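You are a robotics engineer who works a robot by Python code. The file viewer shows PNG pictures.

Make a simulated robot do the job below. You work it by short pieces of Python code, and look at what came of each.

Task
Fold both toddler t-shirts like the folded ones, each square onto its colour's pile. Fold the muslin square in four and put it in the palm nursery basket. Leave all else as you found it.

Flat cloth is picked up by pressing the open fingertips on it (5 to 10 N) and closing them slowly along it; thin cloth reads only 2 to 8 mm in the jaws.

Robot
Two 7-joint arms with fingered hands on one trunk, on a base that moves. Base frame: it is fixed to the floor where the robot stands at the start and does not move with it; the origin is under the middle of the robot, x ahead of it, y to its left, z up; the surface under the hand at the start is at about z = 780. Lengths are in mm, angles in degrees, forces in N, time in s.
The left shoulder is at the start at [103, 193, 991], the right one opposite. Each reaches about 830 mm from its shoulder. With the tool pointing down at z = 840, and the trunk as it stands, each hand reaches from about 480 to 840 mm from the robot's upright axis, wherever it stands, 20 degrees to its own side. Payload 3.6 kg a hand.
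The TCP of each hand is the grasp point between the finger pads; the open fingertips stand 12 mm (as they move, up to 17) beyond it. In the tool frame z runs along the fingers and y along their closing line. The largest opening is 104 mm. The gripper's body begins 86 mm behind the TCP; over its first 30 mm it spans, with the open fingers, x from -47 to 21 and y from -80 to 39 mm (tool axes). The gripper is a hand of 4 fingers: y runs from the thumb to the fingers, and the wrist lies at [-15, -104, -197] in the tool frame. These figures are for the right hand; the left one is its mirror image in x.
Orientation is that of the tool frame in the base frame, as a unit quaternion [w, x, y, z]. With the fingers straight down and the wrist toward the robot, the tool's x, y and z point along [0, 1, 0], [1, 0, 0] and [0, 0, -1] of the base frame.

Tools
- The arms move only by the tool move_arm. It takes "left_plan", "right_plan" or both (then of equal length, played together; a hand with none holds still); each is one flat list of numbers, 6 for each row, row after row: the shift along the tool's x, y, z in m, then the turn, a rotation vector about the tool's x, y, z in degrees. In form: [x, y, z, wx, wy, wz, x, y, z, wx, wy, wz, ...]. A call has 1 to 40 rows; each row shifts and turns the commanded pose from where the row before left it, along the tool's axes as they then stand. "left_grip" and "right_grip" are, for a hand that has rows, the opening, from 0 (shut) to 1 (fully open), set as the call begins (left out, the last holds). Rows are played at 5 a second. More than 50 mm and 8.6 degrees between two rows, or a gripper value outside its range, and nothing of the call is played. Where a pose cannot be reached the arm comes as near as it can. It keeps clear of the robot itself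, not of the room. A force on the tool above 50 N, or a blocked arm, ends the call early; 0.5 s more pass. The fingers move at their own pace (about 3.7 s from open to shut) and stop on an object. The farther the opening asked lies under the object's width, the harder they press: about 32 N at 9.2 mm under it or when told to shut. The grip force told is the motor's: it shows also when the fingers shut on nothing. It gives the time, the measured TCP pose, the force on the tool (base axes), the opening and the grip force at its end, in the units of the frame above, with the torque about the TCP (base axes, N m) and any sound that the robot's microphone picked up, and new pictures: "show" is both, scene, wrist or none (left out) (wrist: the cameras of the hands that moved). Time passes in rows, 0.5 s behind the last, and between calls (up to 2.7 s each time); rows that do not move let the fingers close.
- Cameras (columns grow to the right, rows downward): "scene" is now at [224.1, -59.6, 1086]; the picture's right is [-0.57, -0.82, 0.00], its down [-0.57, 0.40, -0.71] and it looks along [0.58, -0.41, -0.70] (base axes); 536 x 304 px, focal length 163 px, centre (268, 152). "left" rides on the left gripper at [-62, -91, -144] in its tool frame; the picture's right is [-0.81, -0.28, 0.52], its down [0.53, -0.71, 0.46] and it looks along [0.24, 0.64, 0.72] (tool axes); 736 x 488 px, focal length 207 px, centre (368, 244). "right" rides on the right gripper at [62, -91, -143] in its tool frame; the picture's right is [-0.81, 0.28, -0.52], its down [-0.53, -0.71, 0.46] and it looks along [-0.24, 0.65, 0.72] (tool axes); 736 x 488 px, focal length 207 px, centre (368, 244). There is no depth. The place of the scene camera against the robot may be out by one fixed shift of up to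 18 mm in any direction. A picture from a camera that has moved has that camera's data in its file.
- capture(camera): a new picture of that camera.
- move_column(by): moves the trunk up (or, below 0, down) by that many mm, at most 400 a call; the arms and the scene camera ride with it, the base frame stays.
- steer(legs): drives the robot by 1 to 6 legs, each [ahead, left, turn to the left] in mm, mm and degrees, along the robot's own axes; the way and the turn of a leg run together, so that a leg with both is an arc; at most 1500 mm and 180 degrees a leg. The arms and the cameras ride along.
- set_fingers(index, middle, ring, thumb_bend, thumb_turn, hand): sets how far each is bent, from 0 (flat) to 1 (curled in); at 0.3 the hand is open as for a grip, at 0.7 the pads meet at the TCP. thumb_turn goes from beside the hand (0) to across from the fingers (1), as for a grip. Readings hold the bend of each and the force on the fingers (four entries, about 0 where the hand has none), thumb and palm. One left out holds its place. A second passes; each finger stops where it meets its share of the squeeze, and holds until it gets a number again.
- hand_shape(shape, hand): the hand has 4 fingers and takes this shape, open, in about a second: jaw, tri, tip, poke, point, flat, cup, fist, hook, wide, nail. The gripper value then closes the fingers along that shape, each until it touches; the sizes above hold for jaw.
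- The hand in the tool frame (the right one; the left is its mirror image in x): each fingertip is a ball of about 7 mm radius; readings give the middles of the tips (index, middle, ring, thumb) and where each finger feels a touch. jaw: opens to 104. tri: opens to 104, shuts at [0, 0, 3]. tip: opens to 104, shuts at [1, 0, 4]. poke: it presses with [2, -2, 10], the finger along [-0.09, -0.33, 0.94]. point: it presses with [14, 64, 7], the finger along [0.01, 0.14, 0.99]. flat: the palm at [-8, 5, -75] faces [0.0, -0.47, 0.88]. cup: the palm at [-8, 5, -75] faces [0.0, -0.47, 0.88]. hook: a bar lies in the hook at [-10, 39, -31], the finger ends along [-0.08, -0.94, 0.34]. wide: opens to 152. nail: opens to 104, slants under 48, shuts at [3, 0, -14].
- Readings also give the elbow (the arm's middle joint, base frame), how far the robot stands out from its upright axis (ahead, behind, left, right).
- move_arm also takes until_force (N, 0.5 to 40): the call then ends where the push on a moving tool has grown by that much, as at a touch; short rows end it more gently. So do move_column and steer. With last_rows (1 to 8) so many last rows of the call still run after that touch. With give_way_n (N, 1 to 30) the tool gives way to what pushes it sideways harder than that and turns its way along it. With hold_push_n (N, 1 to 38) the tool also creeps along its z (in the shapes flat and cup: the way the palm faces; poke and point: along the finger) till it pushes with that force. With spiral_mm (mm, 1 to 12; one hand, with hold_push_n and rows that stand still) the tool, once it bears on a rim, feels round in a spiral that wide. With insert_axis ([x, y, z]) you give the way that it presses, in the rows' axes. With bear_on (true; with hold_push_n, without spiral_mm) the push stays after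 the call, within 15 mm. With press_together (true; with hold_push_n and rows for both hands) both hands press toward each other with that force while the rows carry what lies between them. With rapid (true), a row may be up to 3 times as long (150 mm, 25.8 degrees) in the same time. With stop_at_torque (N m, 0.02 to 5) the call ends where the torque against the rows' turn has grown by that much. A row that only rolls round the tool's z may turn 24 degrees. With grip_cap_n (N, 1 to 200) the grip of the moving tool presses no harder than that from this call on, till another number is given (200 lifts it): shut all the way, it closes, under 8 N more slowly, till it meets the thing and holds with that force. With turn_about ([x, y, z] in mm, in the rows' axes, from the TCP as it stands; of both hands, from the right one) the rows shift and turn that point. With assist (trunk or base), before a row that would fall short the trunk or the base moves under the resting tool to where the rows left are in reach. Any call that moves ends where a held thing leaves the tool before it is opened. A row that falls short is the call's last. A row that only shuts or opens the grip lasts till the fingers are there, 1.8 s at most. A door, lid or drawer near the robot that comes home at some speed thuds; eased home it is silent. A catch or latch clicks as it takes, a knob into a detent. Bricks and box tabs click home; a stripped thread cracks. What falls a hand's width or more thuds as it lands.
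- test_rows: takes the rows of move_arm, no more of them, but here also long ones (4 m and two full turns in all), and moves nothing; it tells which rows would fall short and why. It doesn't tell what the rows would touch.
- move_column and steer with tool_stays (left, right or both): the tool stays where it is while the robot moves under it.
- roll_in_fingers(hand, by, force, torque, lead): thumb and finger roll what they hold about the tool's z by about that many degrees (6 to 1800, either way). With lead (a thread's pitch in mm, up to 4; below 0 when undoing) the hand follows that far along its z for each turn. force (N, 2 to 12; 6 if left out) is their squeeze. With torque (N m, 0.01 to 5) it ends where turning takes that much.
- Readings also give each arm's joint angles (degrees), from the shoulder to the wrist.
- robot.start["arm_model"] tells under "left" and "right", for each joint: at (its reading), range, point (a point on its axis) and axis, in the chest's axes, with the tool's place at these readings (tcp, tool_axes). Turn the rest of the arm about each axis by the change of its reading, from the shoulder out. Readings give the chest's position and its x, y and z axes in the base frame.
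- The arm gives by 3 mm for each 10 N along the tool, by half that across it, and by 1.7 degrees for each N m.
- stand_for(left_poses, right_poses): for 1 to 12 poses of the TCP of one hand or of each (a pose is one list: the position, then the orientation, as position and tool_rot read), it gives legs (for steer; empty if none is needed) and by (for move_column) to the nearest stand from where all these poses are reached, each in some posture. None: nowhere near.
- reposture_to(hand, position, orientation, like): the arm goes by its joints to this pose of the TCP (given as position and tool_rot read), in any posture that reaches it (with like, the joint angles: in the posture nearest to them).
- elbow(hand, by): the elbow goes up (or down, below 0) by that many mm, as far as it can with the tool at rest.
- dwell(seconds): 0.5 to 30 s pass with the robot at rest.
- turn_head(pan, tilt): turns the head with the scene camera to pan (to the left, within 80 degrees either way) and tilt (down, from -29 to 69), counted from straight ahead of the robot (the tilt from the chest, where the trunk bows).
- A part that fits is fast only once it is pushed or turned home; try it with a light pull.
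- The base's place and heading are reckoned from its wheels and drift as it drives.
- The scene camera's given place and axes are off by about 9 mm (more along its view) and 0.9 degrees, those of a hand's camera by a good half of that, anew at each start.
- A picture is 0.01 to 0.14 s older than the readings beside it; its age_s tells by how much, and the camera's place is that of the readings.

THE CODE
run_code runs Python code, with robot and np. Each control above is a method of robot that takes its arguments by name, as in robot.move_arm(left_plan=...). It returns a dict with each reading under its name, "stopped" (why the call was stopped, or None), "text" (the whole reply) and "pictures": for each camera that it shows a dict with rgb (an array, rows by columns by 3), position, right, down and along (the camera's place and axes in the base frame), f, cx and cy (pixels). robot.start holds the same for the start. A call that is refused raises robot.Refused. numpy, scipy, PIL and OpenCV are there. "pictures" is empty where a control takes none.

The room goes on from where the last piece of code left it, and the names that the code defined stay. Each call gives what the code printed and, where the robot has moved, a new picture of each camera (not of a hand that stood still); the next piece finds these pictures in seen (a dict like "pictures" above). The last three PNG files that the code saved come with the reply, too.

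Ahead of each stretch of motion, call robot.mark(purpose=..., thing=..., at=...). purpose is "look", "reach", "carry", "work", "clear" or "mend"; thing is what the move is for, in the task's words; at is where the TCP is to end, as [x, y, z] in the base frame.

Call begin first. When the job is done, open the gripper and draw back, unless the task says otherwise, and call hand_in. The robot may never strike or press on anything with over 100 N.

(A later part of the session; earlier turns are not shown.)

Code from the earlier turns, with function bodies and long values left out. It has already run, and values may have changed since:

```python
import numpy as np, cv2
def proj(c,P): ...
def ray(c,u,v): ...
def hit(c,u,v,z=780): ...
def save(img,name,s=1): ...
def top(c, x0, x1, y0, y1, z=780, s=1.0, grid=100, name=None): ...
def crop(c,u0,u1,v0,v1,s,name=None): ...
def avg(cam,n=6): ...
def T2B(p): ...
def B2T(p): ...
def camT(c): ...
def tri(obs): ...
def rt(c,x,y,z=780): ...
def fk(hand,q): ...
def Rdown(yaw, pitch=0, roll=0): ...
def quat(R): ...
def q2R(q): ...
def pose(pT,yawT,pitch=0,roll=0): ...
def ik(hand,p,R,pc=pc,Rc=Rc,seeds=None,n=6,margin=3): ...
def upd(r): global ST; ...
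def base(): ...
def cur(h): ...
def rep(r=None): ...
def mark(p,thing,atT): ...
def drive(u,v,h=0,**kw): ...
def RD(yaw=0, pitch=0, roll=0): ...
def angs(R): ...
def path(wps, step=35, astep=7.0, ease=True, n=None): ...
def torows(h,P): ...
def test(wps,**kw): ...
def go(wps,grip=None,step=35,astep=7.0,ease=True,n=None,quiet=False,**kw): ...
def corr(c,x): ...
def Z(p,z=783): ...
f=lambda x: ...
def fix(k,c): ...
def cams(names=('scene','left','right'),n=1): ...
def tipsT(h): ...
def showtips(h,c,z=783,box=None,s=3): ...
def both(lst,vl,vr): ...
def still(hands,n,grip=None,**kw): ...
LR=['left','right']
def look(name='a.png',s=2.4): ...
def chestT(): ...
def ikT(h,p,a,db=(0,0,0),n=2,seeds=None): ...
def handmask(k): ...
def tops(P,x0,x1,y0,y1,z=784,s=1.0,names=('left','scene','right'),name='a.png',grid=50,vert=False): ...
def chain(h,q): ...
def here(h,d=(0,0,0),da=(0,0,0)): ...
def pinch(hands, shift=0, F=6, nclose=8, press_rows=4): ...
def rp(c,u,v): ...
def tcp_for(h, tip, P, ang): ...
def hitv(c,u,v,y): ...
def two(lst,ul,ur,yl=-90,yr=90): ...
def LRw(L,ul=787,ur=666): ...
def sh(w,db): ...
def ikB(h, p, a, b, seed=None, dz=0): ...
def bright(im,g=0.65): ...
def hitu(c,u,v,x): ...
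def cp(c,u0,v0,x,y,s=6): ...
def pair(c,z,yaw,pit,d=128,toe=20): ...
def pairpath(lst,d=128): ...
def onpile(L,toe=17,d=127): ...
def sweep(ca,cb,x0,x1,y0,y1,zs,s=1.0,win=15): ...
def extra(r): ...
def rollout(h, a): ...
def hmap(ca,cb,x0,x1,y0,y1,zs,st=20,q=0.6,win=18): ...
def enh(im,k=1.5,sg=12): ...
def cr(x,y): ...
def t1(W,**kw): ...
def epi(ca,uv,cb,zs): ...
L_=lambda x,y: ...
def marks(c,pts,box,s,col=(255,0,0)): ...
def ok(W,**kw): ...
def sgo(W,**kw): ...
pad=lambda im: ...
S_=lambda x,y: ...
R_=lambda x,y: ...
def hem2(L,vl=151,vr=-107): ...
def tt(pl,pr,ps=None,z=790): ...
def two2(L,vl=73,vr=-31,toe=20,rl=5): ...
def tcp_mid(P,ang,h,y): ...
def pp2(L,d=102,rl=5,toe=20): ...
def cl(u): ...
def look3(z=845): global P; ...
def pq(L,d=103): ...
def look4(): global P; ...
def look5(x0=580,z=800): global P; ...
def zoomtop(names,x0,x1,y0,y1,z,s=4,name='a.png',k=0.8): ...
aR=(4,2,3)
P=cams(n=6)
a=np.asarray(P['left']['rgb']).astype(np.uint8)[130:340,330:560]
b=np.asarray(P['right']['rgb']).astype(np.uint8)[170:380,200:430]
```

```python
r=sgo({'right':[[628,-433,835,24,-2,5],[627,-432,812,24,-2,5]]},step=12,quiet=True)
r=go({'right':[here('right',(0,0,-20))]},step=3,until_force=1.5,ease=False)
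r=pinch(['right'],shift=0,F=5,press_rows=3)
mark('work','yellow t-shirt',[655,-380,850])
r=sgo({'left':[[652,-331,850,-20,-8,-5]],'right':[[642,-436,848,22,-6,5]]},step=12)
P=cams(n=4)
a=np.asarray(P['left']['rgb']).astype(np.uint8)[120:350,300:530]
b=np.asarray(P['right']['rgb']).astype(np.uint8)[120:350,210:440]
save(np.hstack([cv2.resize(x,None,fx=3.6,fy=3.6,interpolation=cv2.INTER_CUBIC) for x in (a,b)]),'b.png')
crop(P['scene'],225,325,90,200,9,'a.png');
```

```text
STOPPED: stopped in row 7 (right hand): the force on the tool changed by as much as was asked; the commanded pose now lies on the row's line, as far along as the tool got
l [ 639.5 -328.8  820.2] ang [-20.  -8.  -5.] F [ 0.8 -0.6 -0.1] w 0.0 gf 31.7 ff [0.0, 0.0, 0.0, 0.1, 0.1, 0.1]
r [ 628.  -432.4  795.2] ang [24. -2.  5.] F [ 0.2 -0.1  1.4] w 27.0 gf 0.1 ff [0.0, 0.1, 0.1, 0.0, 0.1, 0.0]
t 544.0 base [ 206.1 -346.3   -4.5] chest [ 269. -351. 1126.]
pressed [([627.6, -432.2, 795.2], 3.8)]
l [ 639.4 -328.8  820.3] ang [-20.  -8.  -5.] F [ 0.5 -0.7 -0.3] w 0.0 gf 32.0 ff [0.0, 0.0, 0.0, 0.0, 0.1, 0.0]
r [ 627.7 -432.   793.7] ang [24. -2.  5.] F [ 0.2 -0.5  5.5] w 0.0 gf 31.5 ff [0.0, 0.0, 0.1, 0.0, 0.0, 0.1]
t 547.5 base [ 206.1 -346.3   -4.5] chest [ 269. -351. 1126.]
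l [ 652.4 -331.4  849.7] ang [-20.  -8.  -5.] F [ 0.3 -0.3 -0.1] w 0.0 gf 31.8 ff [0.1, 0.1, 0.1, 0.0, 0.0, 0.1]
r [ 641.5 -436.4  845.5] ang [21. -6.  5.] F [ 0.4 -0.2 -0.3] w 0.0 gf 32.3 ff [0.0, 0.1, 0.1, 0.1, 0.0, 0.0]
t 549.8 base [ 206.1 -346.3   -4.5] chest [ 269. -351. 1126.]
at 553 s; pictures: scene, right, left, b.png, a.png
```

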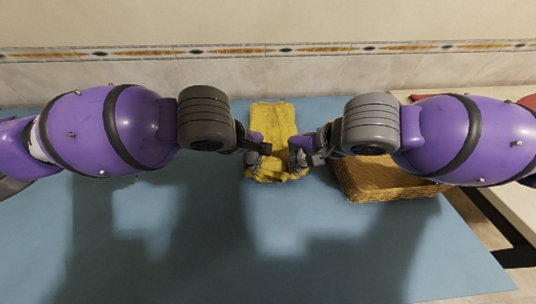

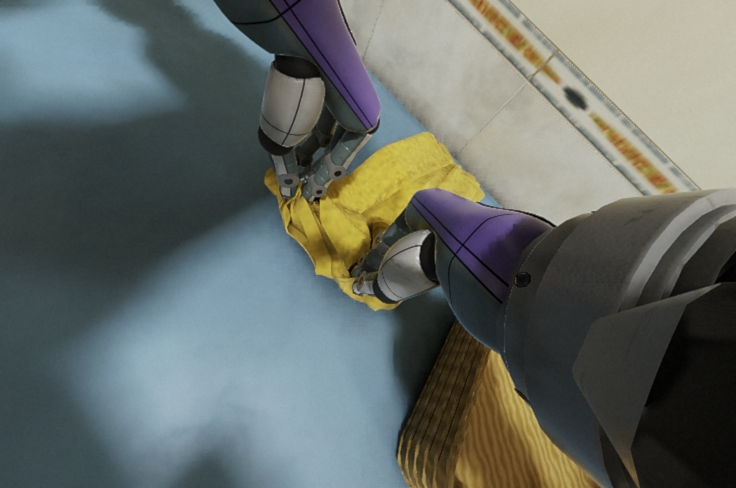

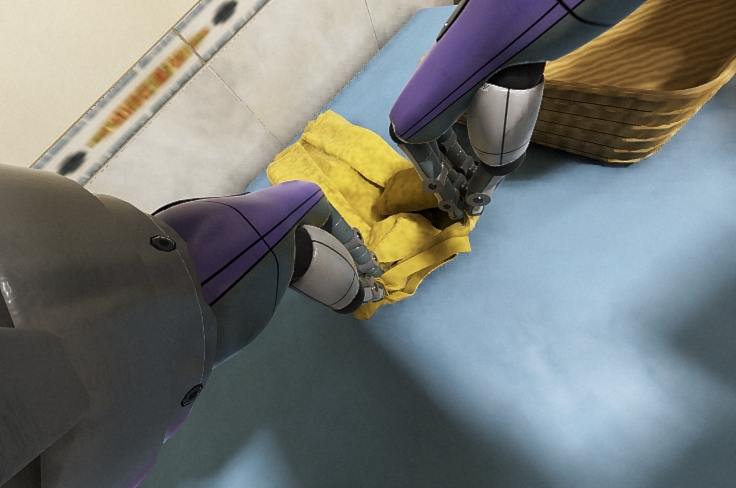

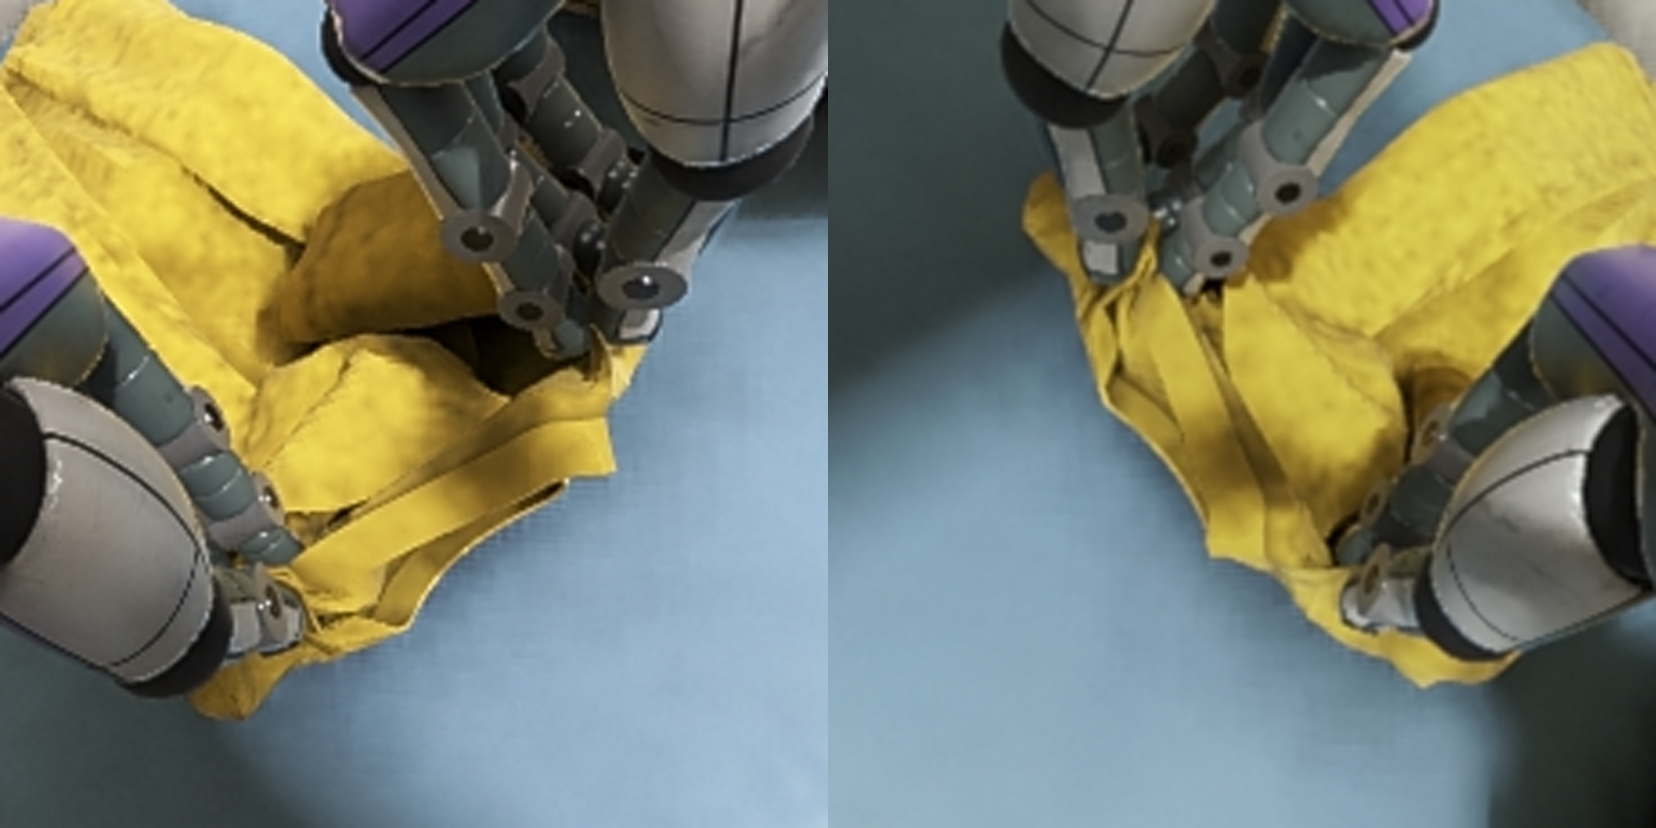

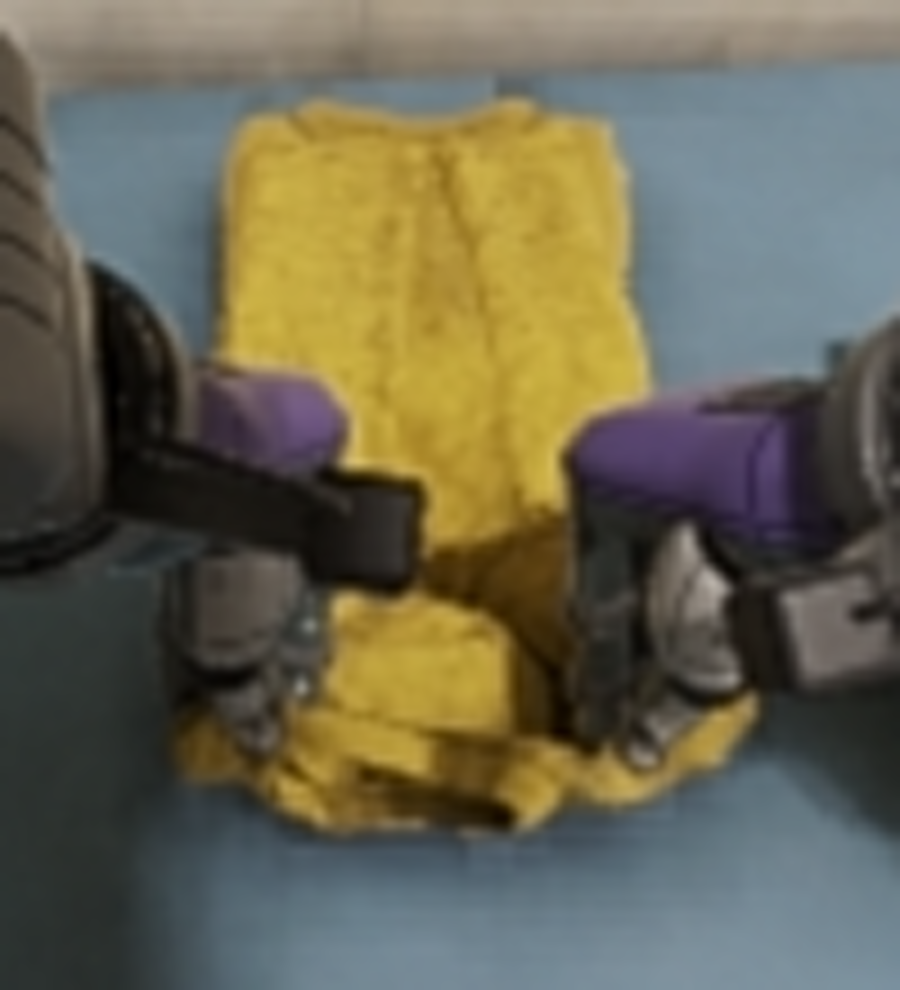

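```python
def pz(L,d=108,dl=0):
    W=pp2([(u,-398-(u-960)*0.055,z,-4,p) for u,z,p in L],d=d,toe=18)
    for w in W['left']: w[0]+=dl
    return W
W=pz([(700,915,-6),(790,975,-3),(880,952,2),(932,900,6),(955,868,8)],dl=2)
print(ok(pz([(700,915,-6),(790,975,-3),(880,952,2),(932,900,6),(975,852,10),(1000,852,20)],dl=2),step=20))
r=sgo(W,step=18)
look3(850)
```

```text
True
l [ 960.  -344.5  868.5] ang [-22.   8.  -5.] F [-0.  -0.5  0.2] w 0.0 gf 31.7 ff [0.0, 0.0, 0.0, 0.1, 0.1, 0.0]
r [ 951.  -451.1  867.9] ang [15.  8.  5.] F [0.4 0.  0.2] w 0.0 gf 32.0 ff [0.0, 0.1, 0.0, 0.0, 0.1, 0.0]
t 558.3 base [ 206.1 -346.2   -4.5] chest [ 269. -351. 1126.]
at 558 s; pictures: scene, right, left, a.png, b.png, c.png
```

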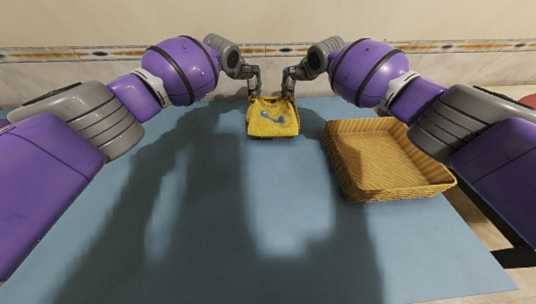

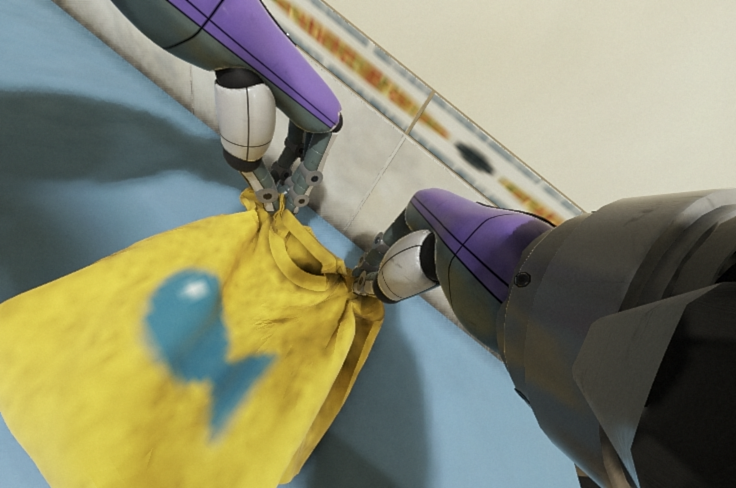

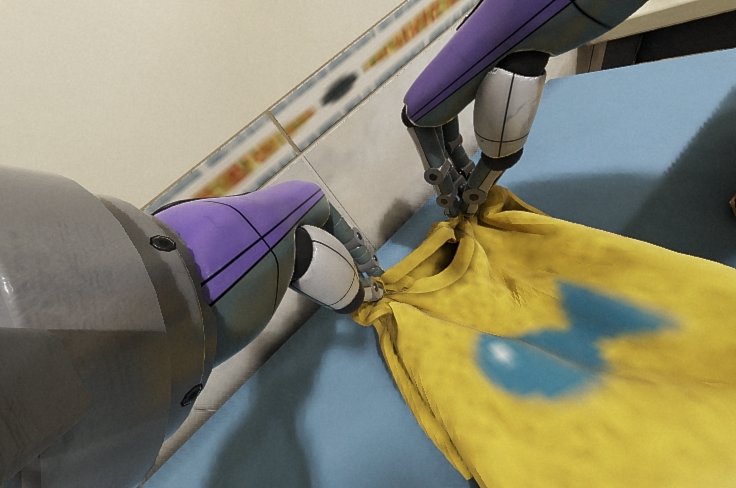

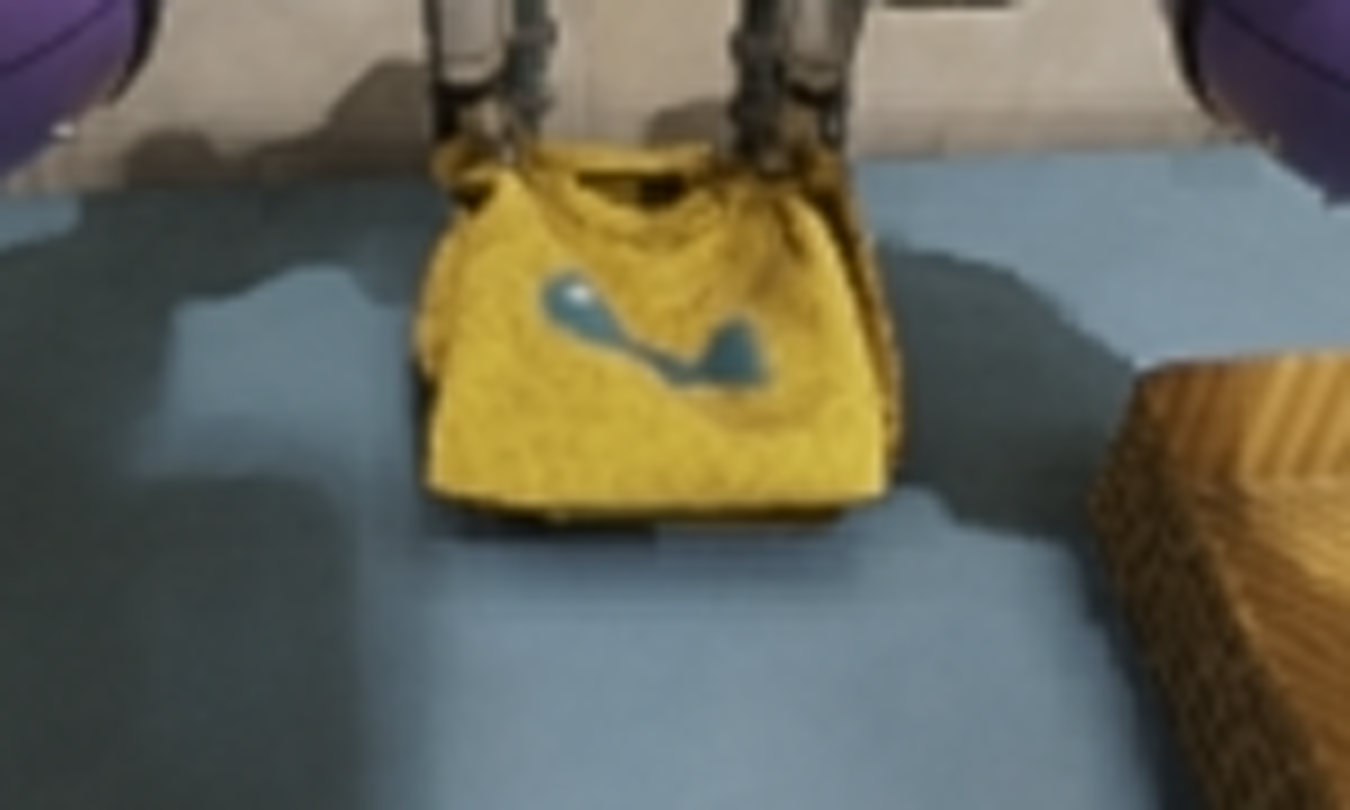

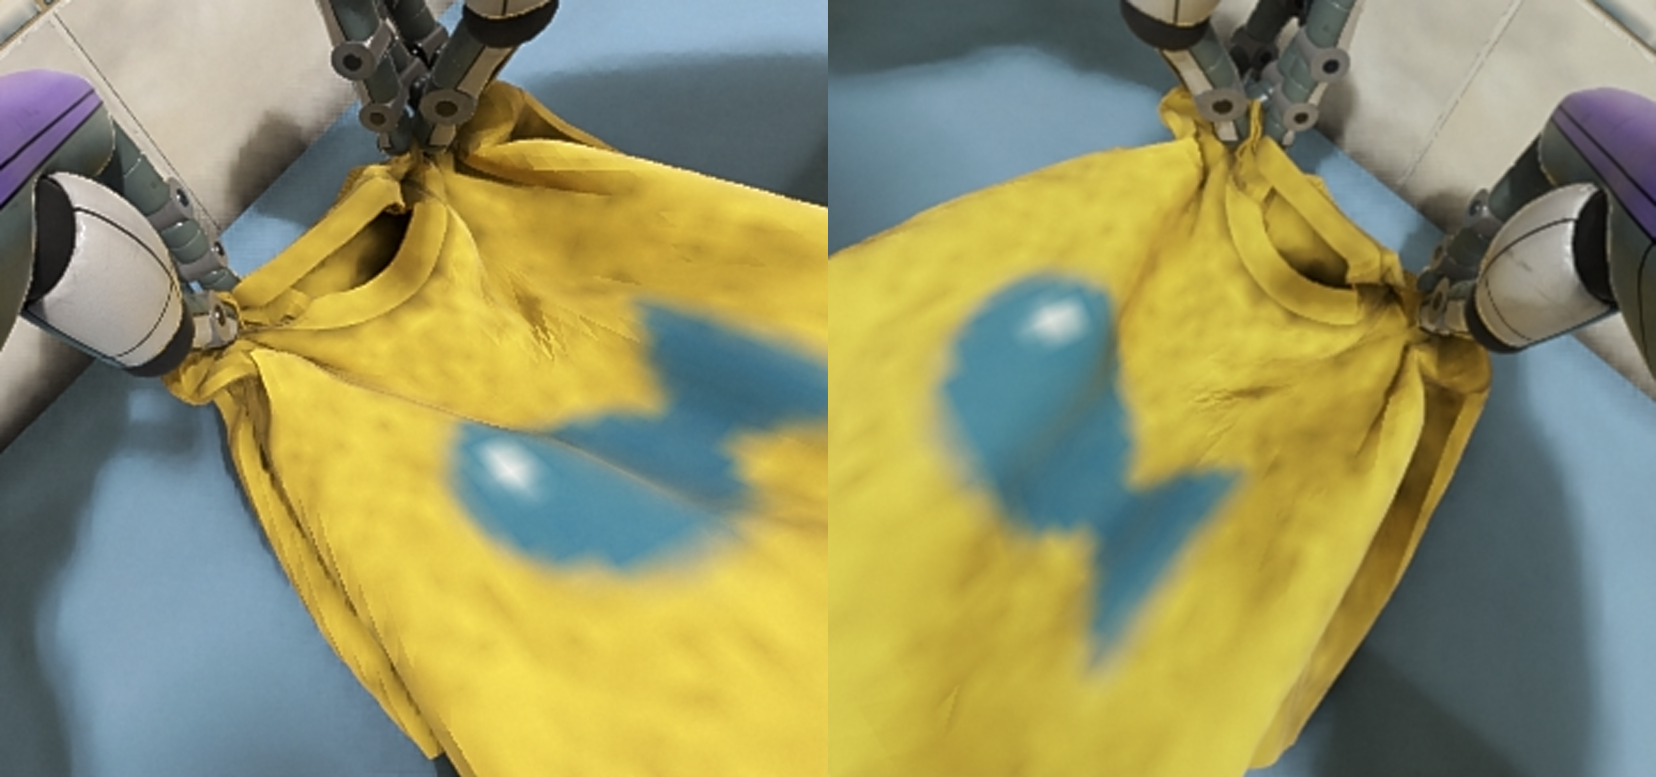

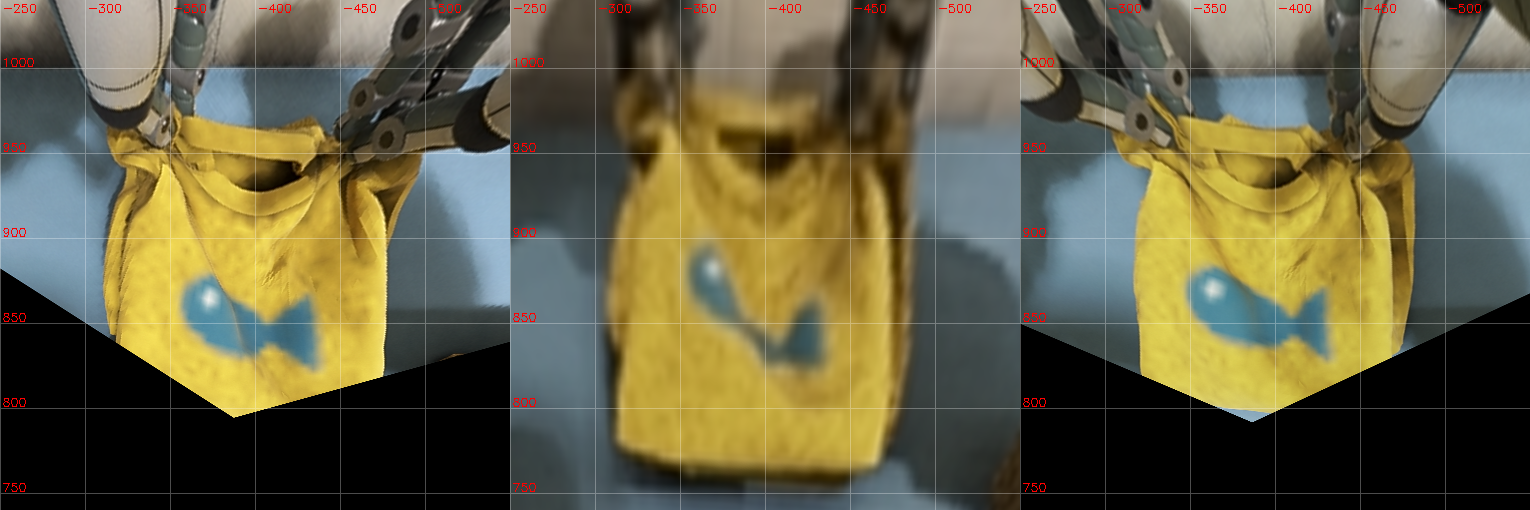

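```python
W=pz([(972,856,11),(984,849,14)],d=116,dl=0)
r=sgo(W,step=7,until_force=3)
look3(850)
```

```text
l [ 988.8 -341.7  849. ] ang [-22.  14.  -5.] F [-0.  -0.6  0.2] w 0.0 gf 31.9 ff [0.0, 0.1, 0.0, 0.0, 0.1, 0.0]
r [ 979.2 -457.1  848.8] ang [14. 14.  5.] F [-0.5  0.3  0.3] w 0.0 gf 32.0 ff [0.0, 0.1, 0.0, 0.0, 0.1, 0.1]
t 560.5 base [ 206.1 -346.2   -4.5] chest [ 269. -351. 1126.]
at 561 s; pictures: scene, right, left, a.png, b.png, c.png
```

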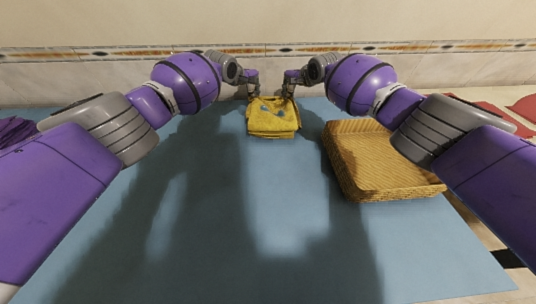

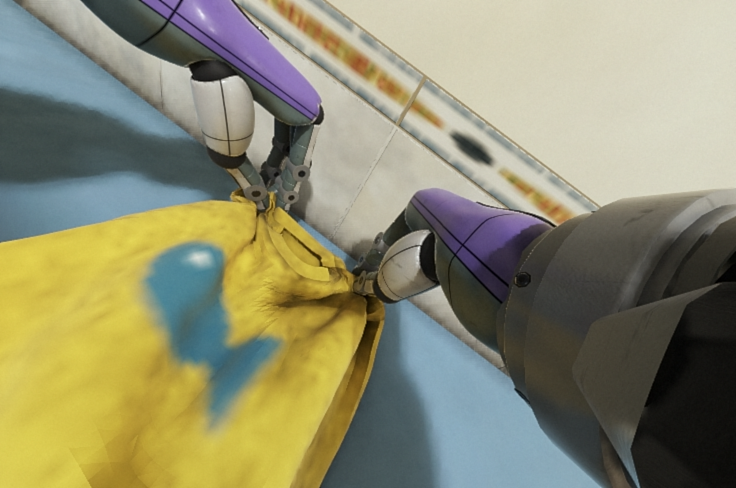

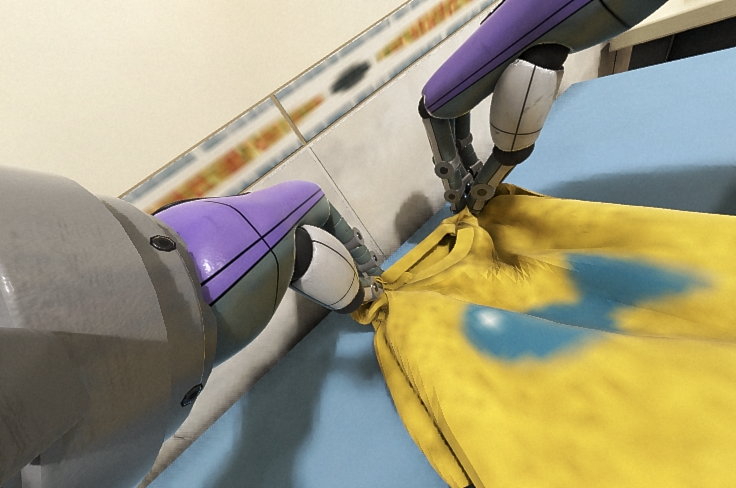

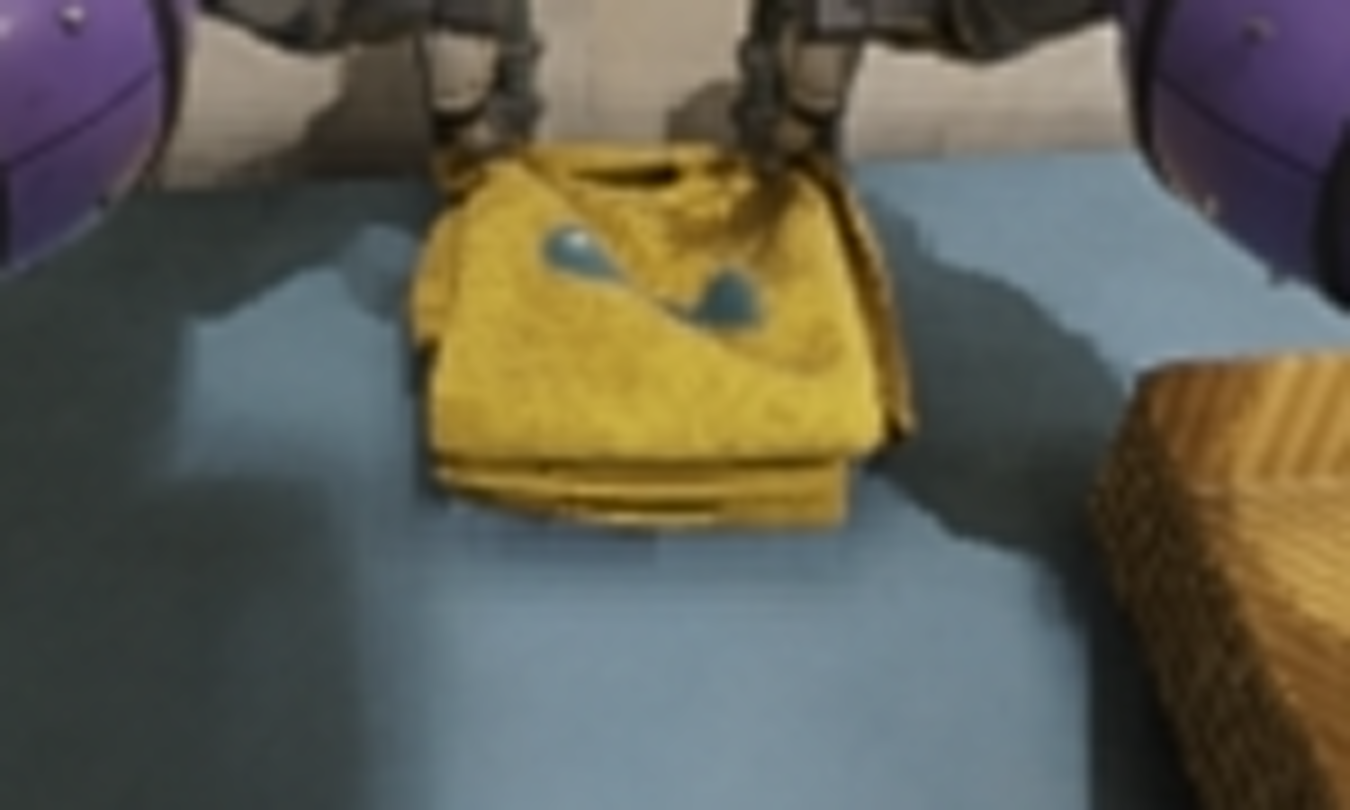

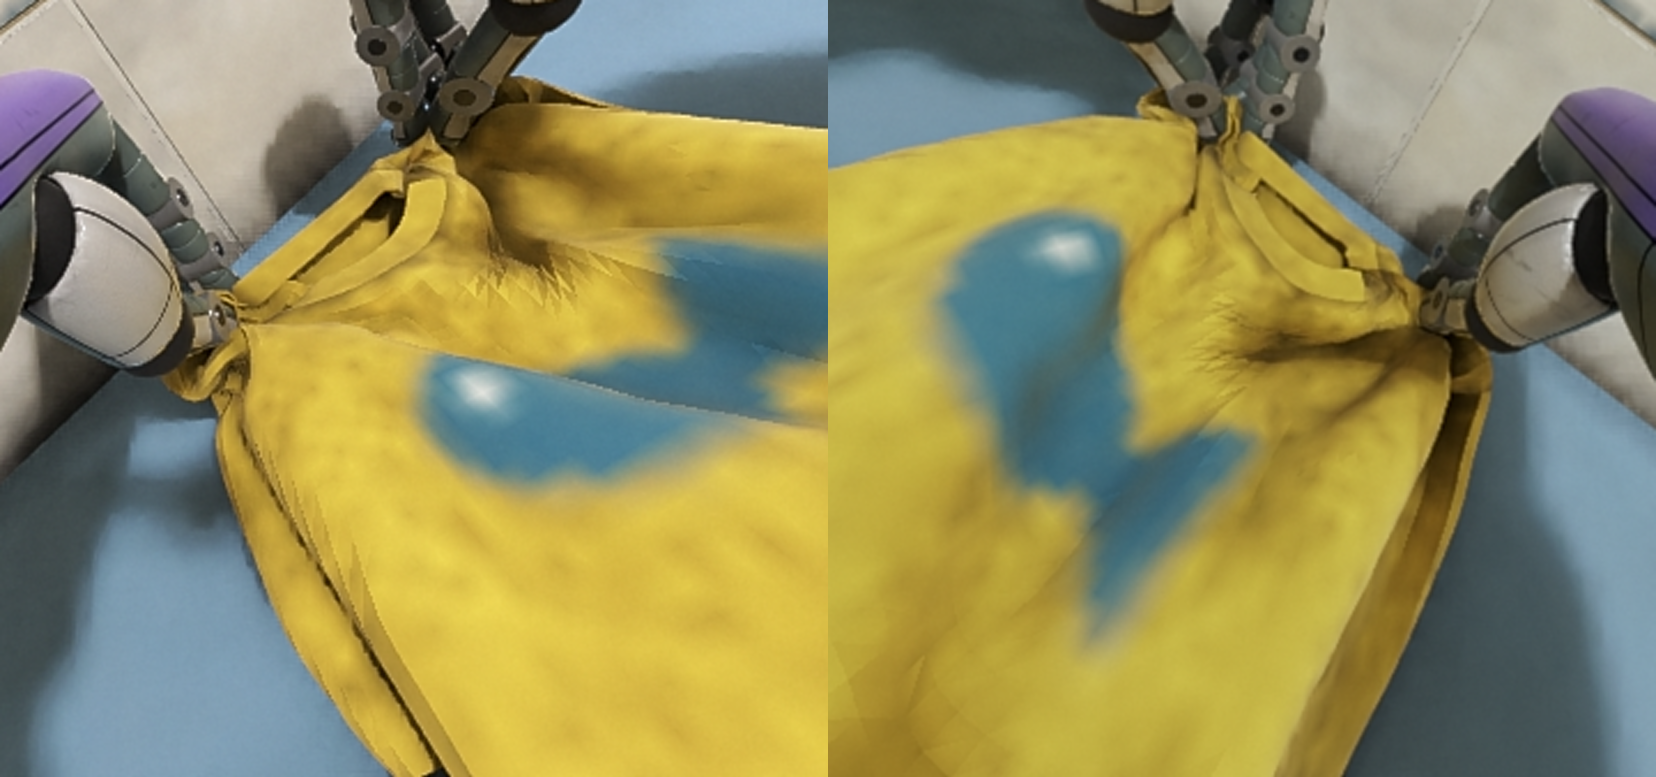

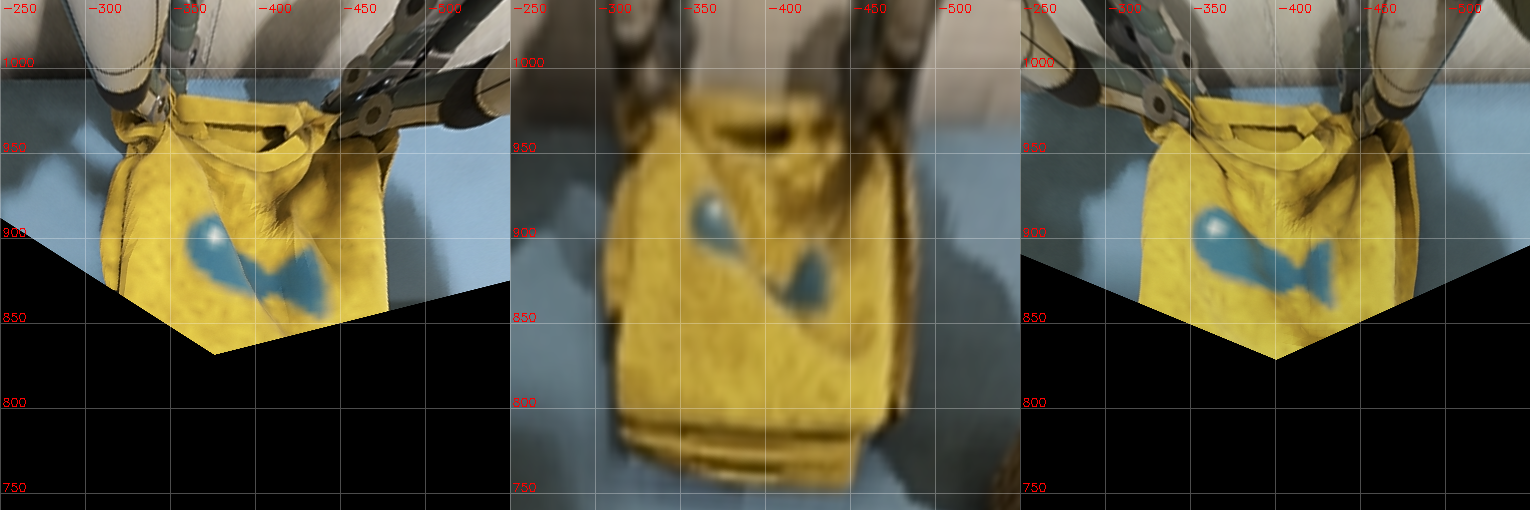

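```python
mark('clear','yellow t-shirt',[930,-398,915])
r=go({'left':[here('left',(-10,2,0))],'right':[here('right',(0,0,0))]},n=2,quiet=True)
r=sgo({h:[here(h,(12,0,3))] for h in LR},n=5,ease=False,grip=0.2,quiet=True)
r=sgo({'left':[here('left',(6,1,24)),[965,-325,905,-22,8,-5],[905,-315,920,-22,0,-5]],'right':[here('right',(6,-1,24)),[958,-470,905,14,8,5],[897,-474,920,14,0,5]]},step=16)
look3(850)
P=cams(n=6)
hmap(P['left'],P['right'],790,1020,-500,-300,np.arange(805,895,1.5),st=12,win=14,q=0.55)
a=np.asarray(P['left']['rgb']).astype(np.uint8)[180:440,330:590]
b=np.asarray(P['right']['rgb']).astype(np.uint8)[180:440,146:406]
save(np.hstack([cv2.resize(enh(x,0.6,10),None,fx=3.3,fy=3.3,interpolation=cv2.INTER_CUBIC) for x in (a,b)]),'b.png')
```

```text
l [ 904.3 -315.2  920.2] ang [-22.  -0.  -5.] F [ 0.5 -0.5  0.1] w 21.7 gf 0.1 ff [0.0, 0.1, 0.0, 0.0, 0.0, 0.0]
r [ 896.9 -474.4  920.2] ang [14.  0.  5.] F [ 0.  -0.4 -0.1] w 19.8 gf 0.0 ff [0.0, 0.0, 0.0, 0.0, 0.0, 0.1]
t 566.7 base [ 206.1 -346.3   -4.5] chest [ 269. -351. 1126.]
     -310 -322 -334 -346 -358 -370 -382 -394 -406 -418 -430 -442 -454 -466 -478 -490
1010    .    .    .  832    .    .    .    .  808  889  857  883    .    .    .    .
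 998    .    .    .    .    .    .    .    .    .  893  806  881    .    .    .    .
 986    .    .    .    .  853    .    .    .    .  845  842  884    .  815    .    .
 974    .    .    .    .  854    .    .    .    .    .  842  842    .  847    .    .
 962    .    .    .    .  851  853    .    .    .    .  845  841    .    .  851    .
 950    .  809    .    .    .    .  854    .    .  847  847  841    .    .    .  838
 938    .    .    .  868  880    .  856  853  848  848  844  844    .    .    .    .
 926    .    .  863  865  866  860  850  853  853  847  845  848  857  859    .    .
 914    .    .  865  862  862  856  805  845  851  850  848  850  859  859    .    .
 902  814  854  857  857  857  860  805  844  842  853  851  851  860  857  833  833
 890    .  847    .  856  856  860    .  847  842  851  856  856  863  859  835  835
 878    .  848  854  853  854  857  851  850  844  848  859  859  863  860  836  836
 866    .  848  854  851  853  856  856  859  848  845  860  862    .  859  839  839
 854  850  850  853  850  850    .  862  850  893  848  850  860    .  860  844  844
 842  851  851  853    .    .    .  862  860    .  850    .  860  862  859    .    .
 830  851  851  851    .  823    .    .    .    .  854  892  859    .  857  857  805
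 818    .  805    .    .    .    .  805    .    .  835  893    .  862  856    .    .
 806    .  805  805    .    .    .    .    .    .    .    .    .    .  854  854  848
 794  809  811  842  805  805  805    .    .    .    .    .    .    .    .  854    .
at 567 s; pictures: scene, right, left, a.png, c.png, b.png
```

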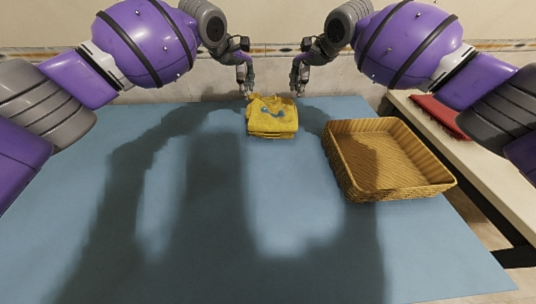

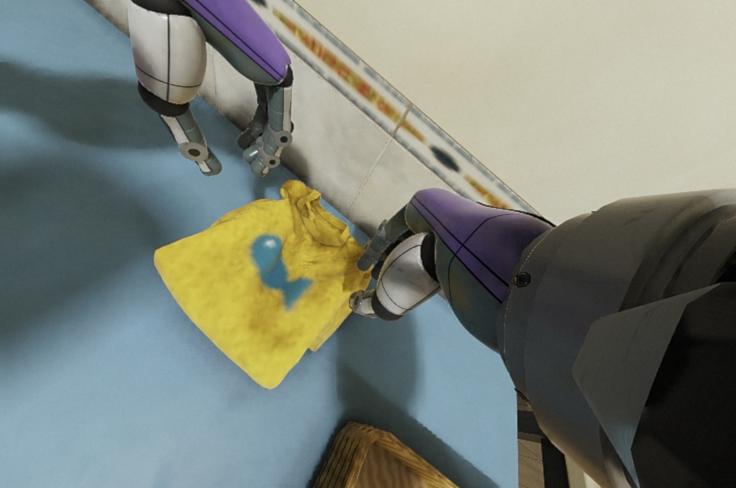

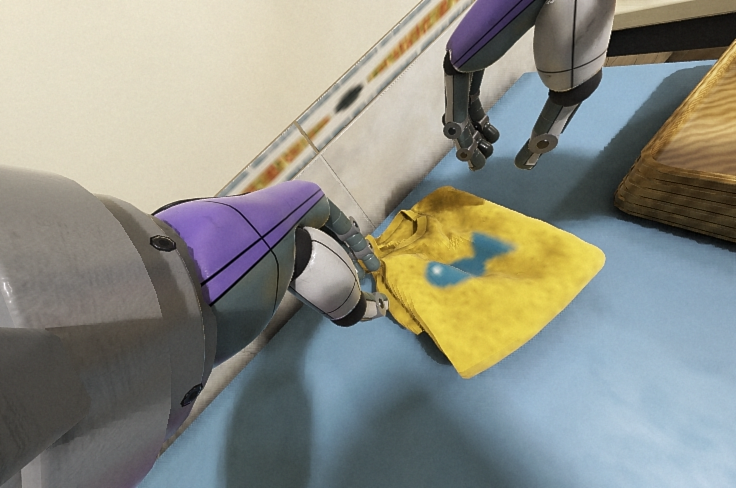

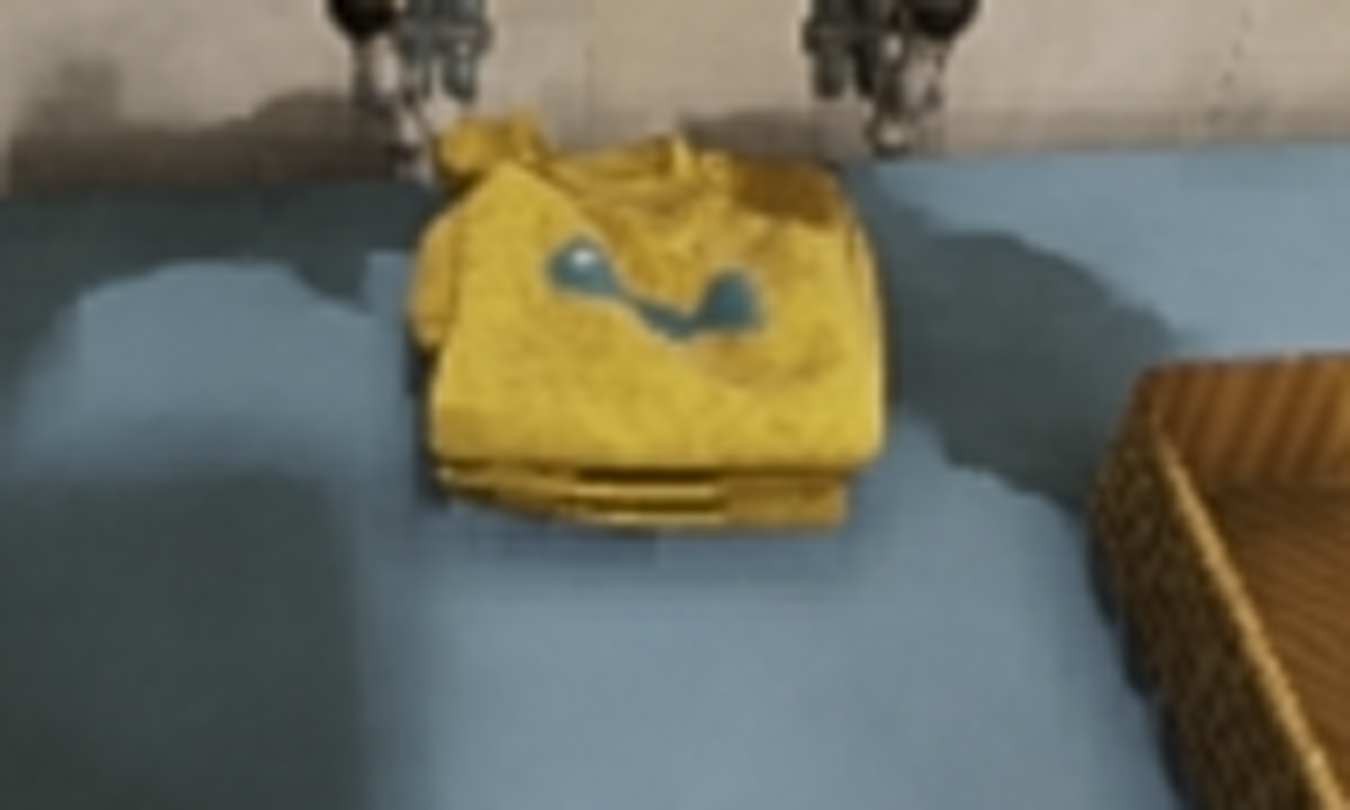

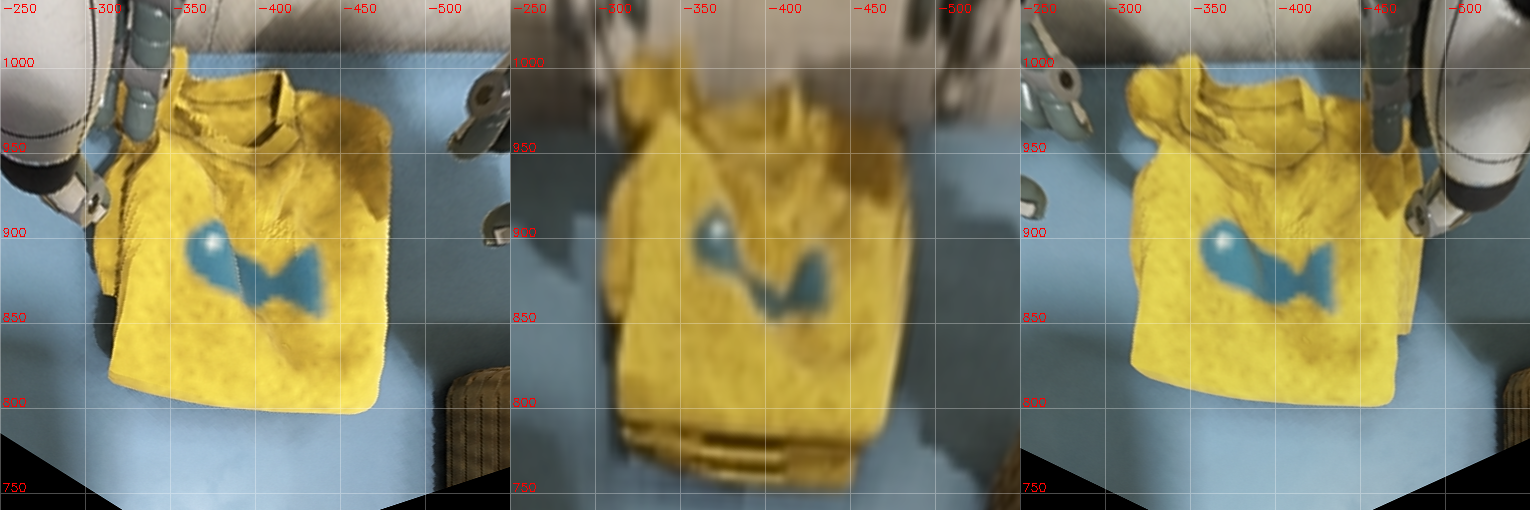

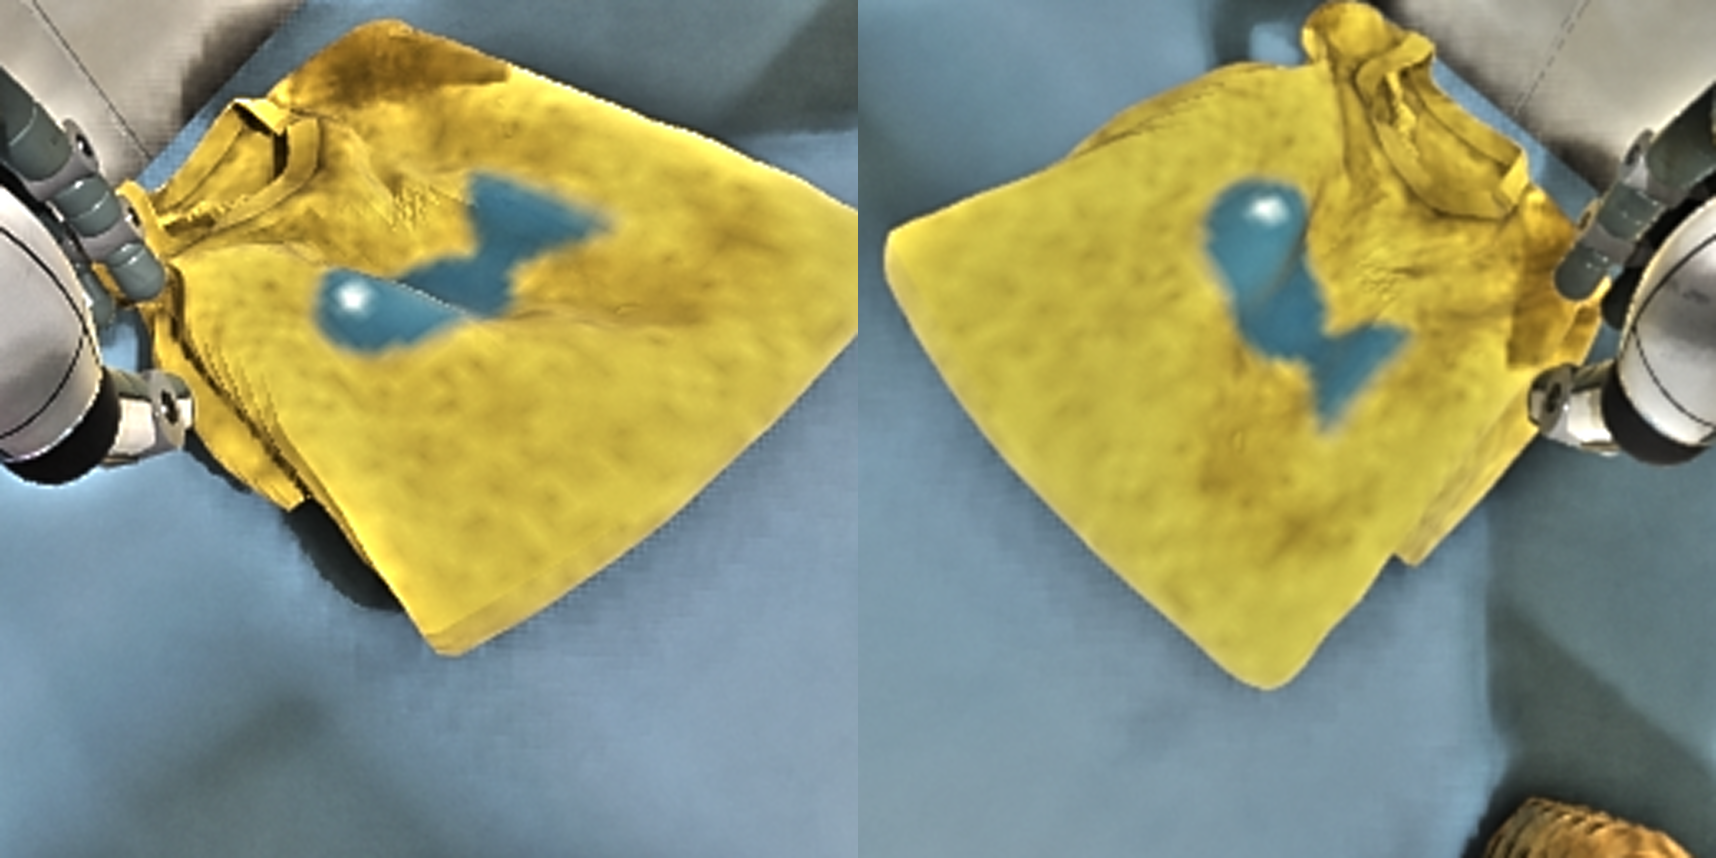

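```python
mark('work','yellow t-shirt',[905,-395,852])
W={'left':[[915,-345,890,-26,0,-3],[916,-354,853,-26,0,-3]],'right':[[893,-455,890,18,0,3],[890,-449,853,18,0,3]]}
r=sgo(W,step=12,until_force=2,quiet=True)
r=sgo({'left':[here('left',(-8,20,-1))],'right':[here('right',(2,-6,0))]},step=5,until_force=3)
r=sgo({'left':[here('left',(0,2,28)),[880,-310,925,-22,0,-5]],'right':[here('right',(0,-1,28)),[868,-478,925,14,0,5]]},step=18,quiet=True)
look3(850)
P=cams(n=6)
a=np.asarray(P['left']['rgb']).astype(np.uint8)[160:420,330:590]
b=np.asarray(P['right']['rgb']).astype(np.uint8)[160:420,146:406]
save(np.hstack([cv2.resize(enh(x,0.4,10),None,fx=3.3,fy=3.3,interpolation=cv2.INTER_CUBIC) for x in (a,b)]),'b.png')
```

```text
l [ 908.3 -334.8  852.5] ang [-26.   0.  -3.] F [ 0.5 -0.7  0.2] w 21.7 gf 0.0 ff [0.1, 0.0, 0.1, 0.1, 0.0, 0.1]
r [ 892.1 -454.7  853.5] ang [18. -0.  3.] F [ 0.5 -0.1  0.3] w 19.6 gf 0.0 ff [0.1, 0.0, 0.0, 0.1, 0.0, 0.0]
t 572.4 base [ 206.1 -346.3   -4.5] chest [ 269. -351. 1125.]
at 575 s; pictures: scene, right, left, a.png, c.png, b.png
```

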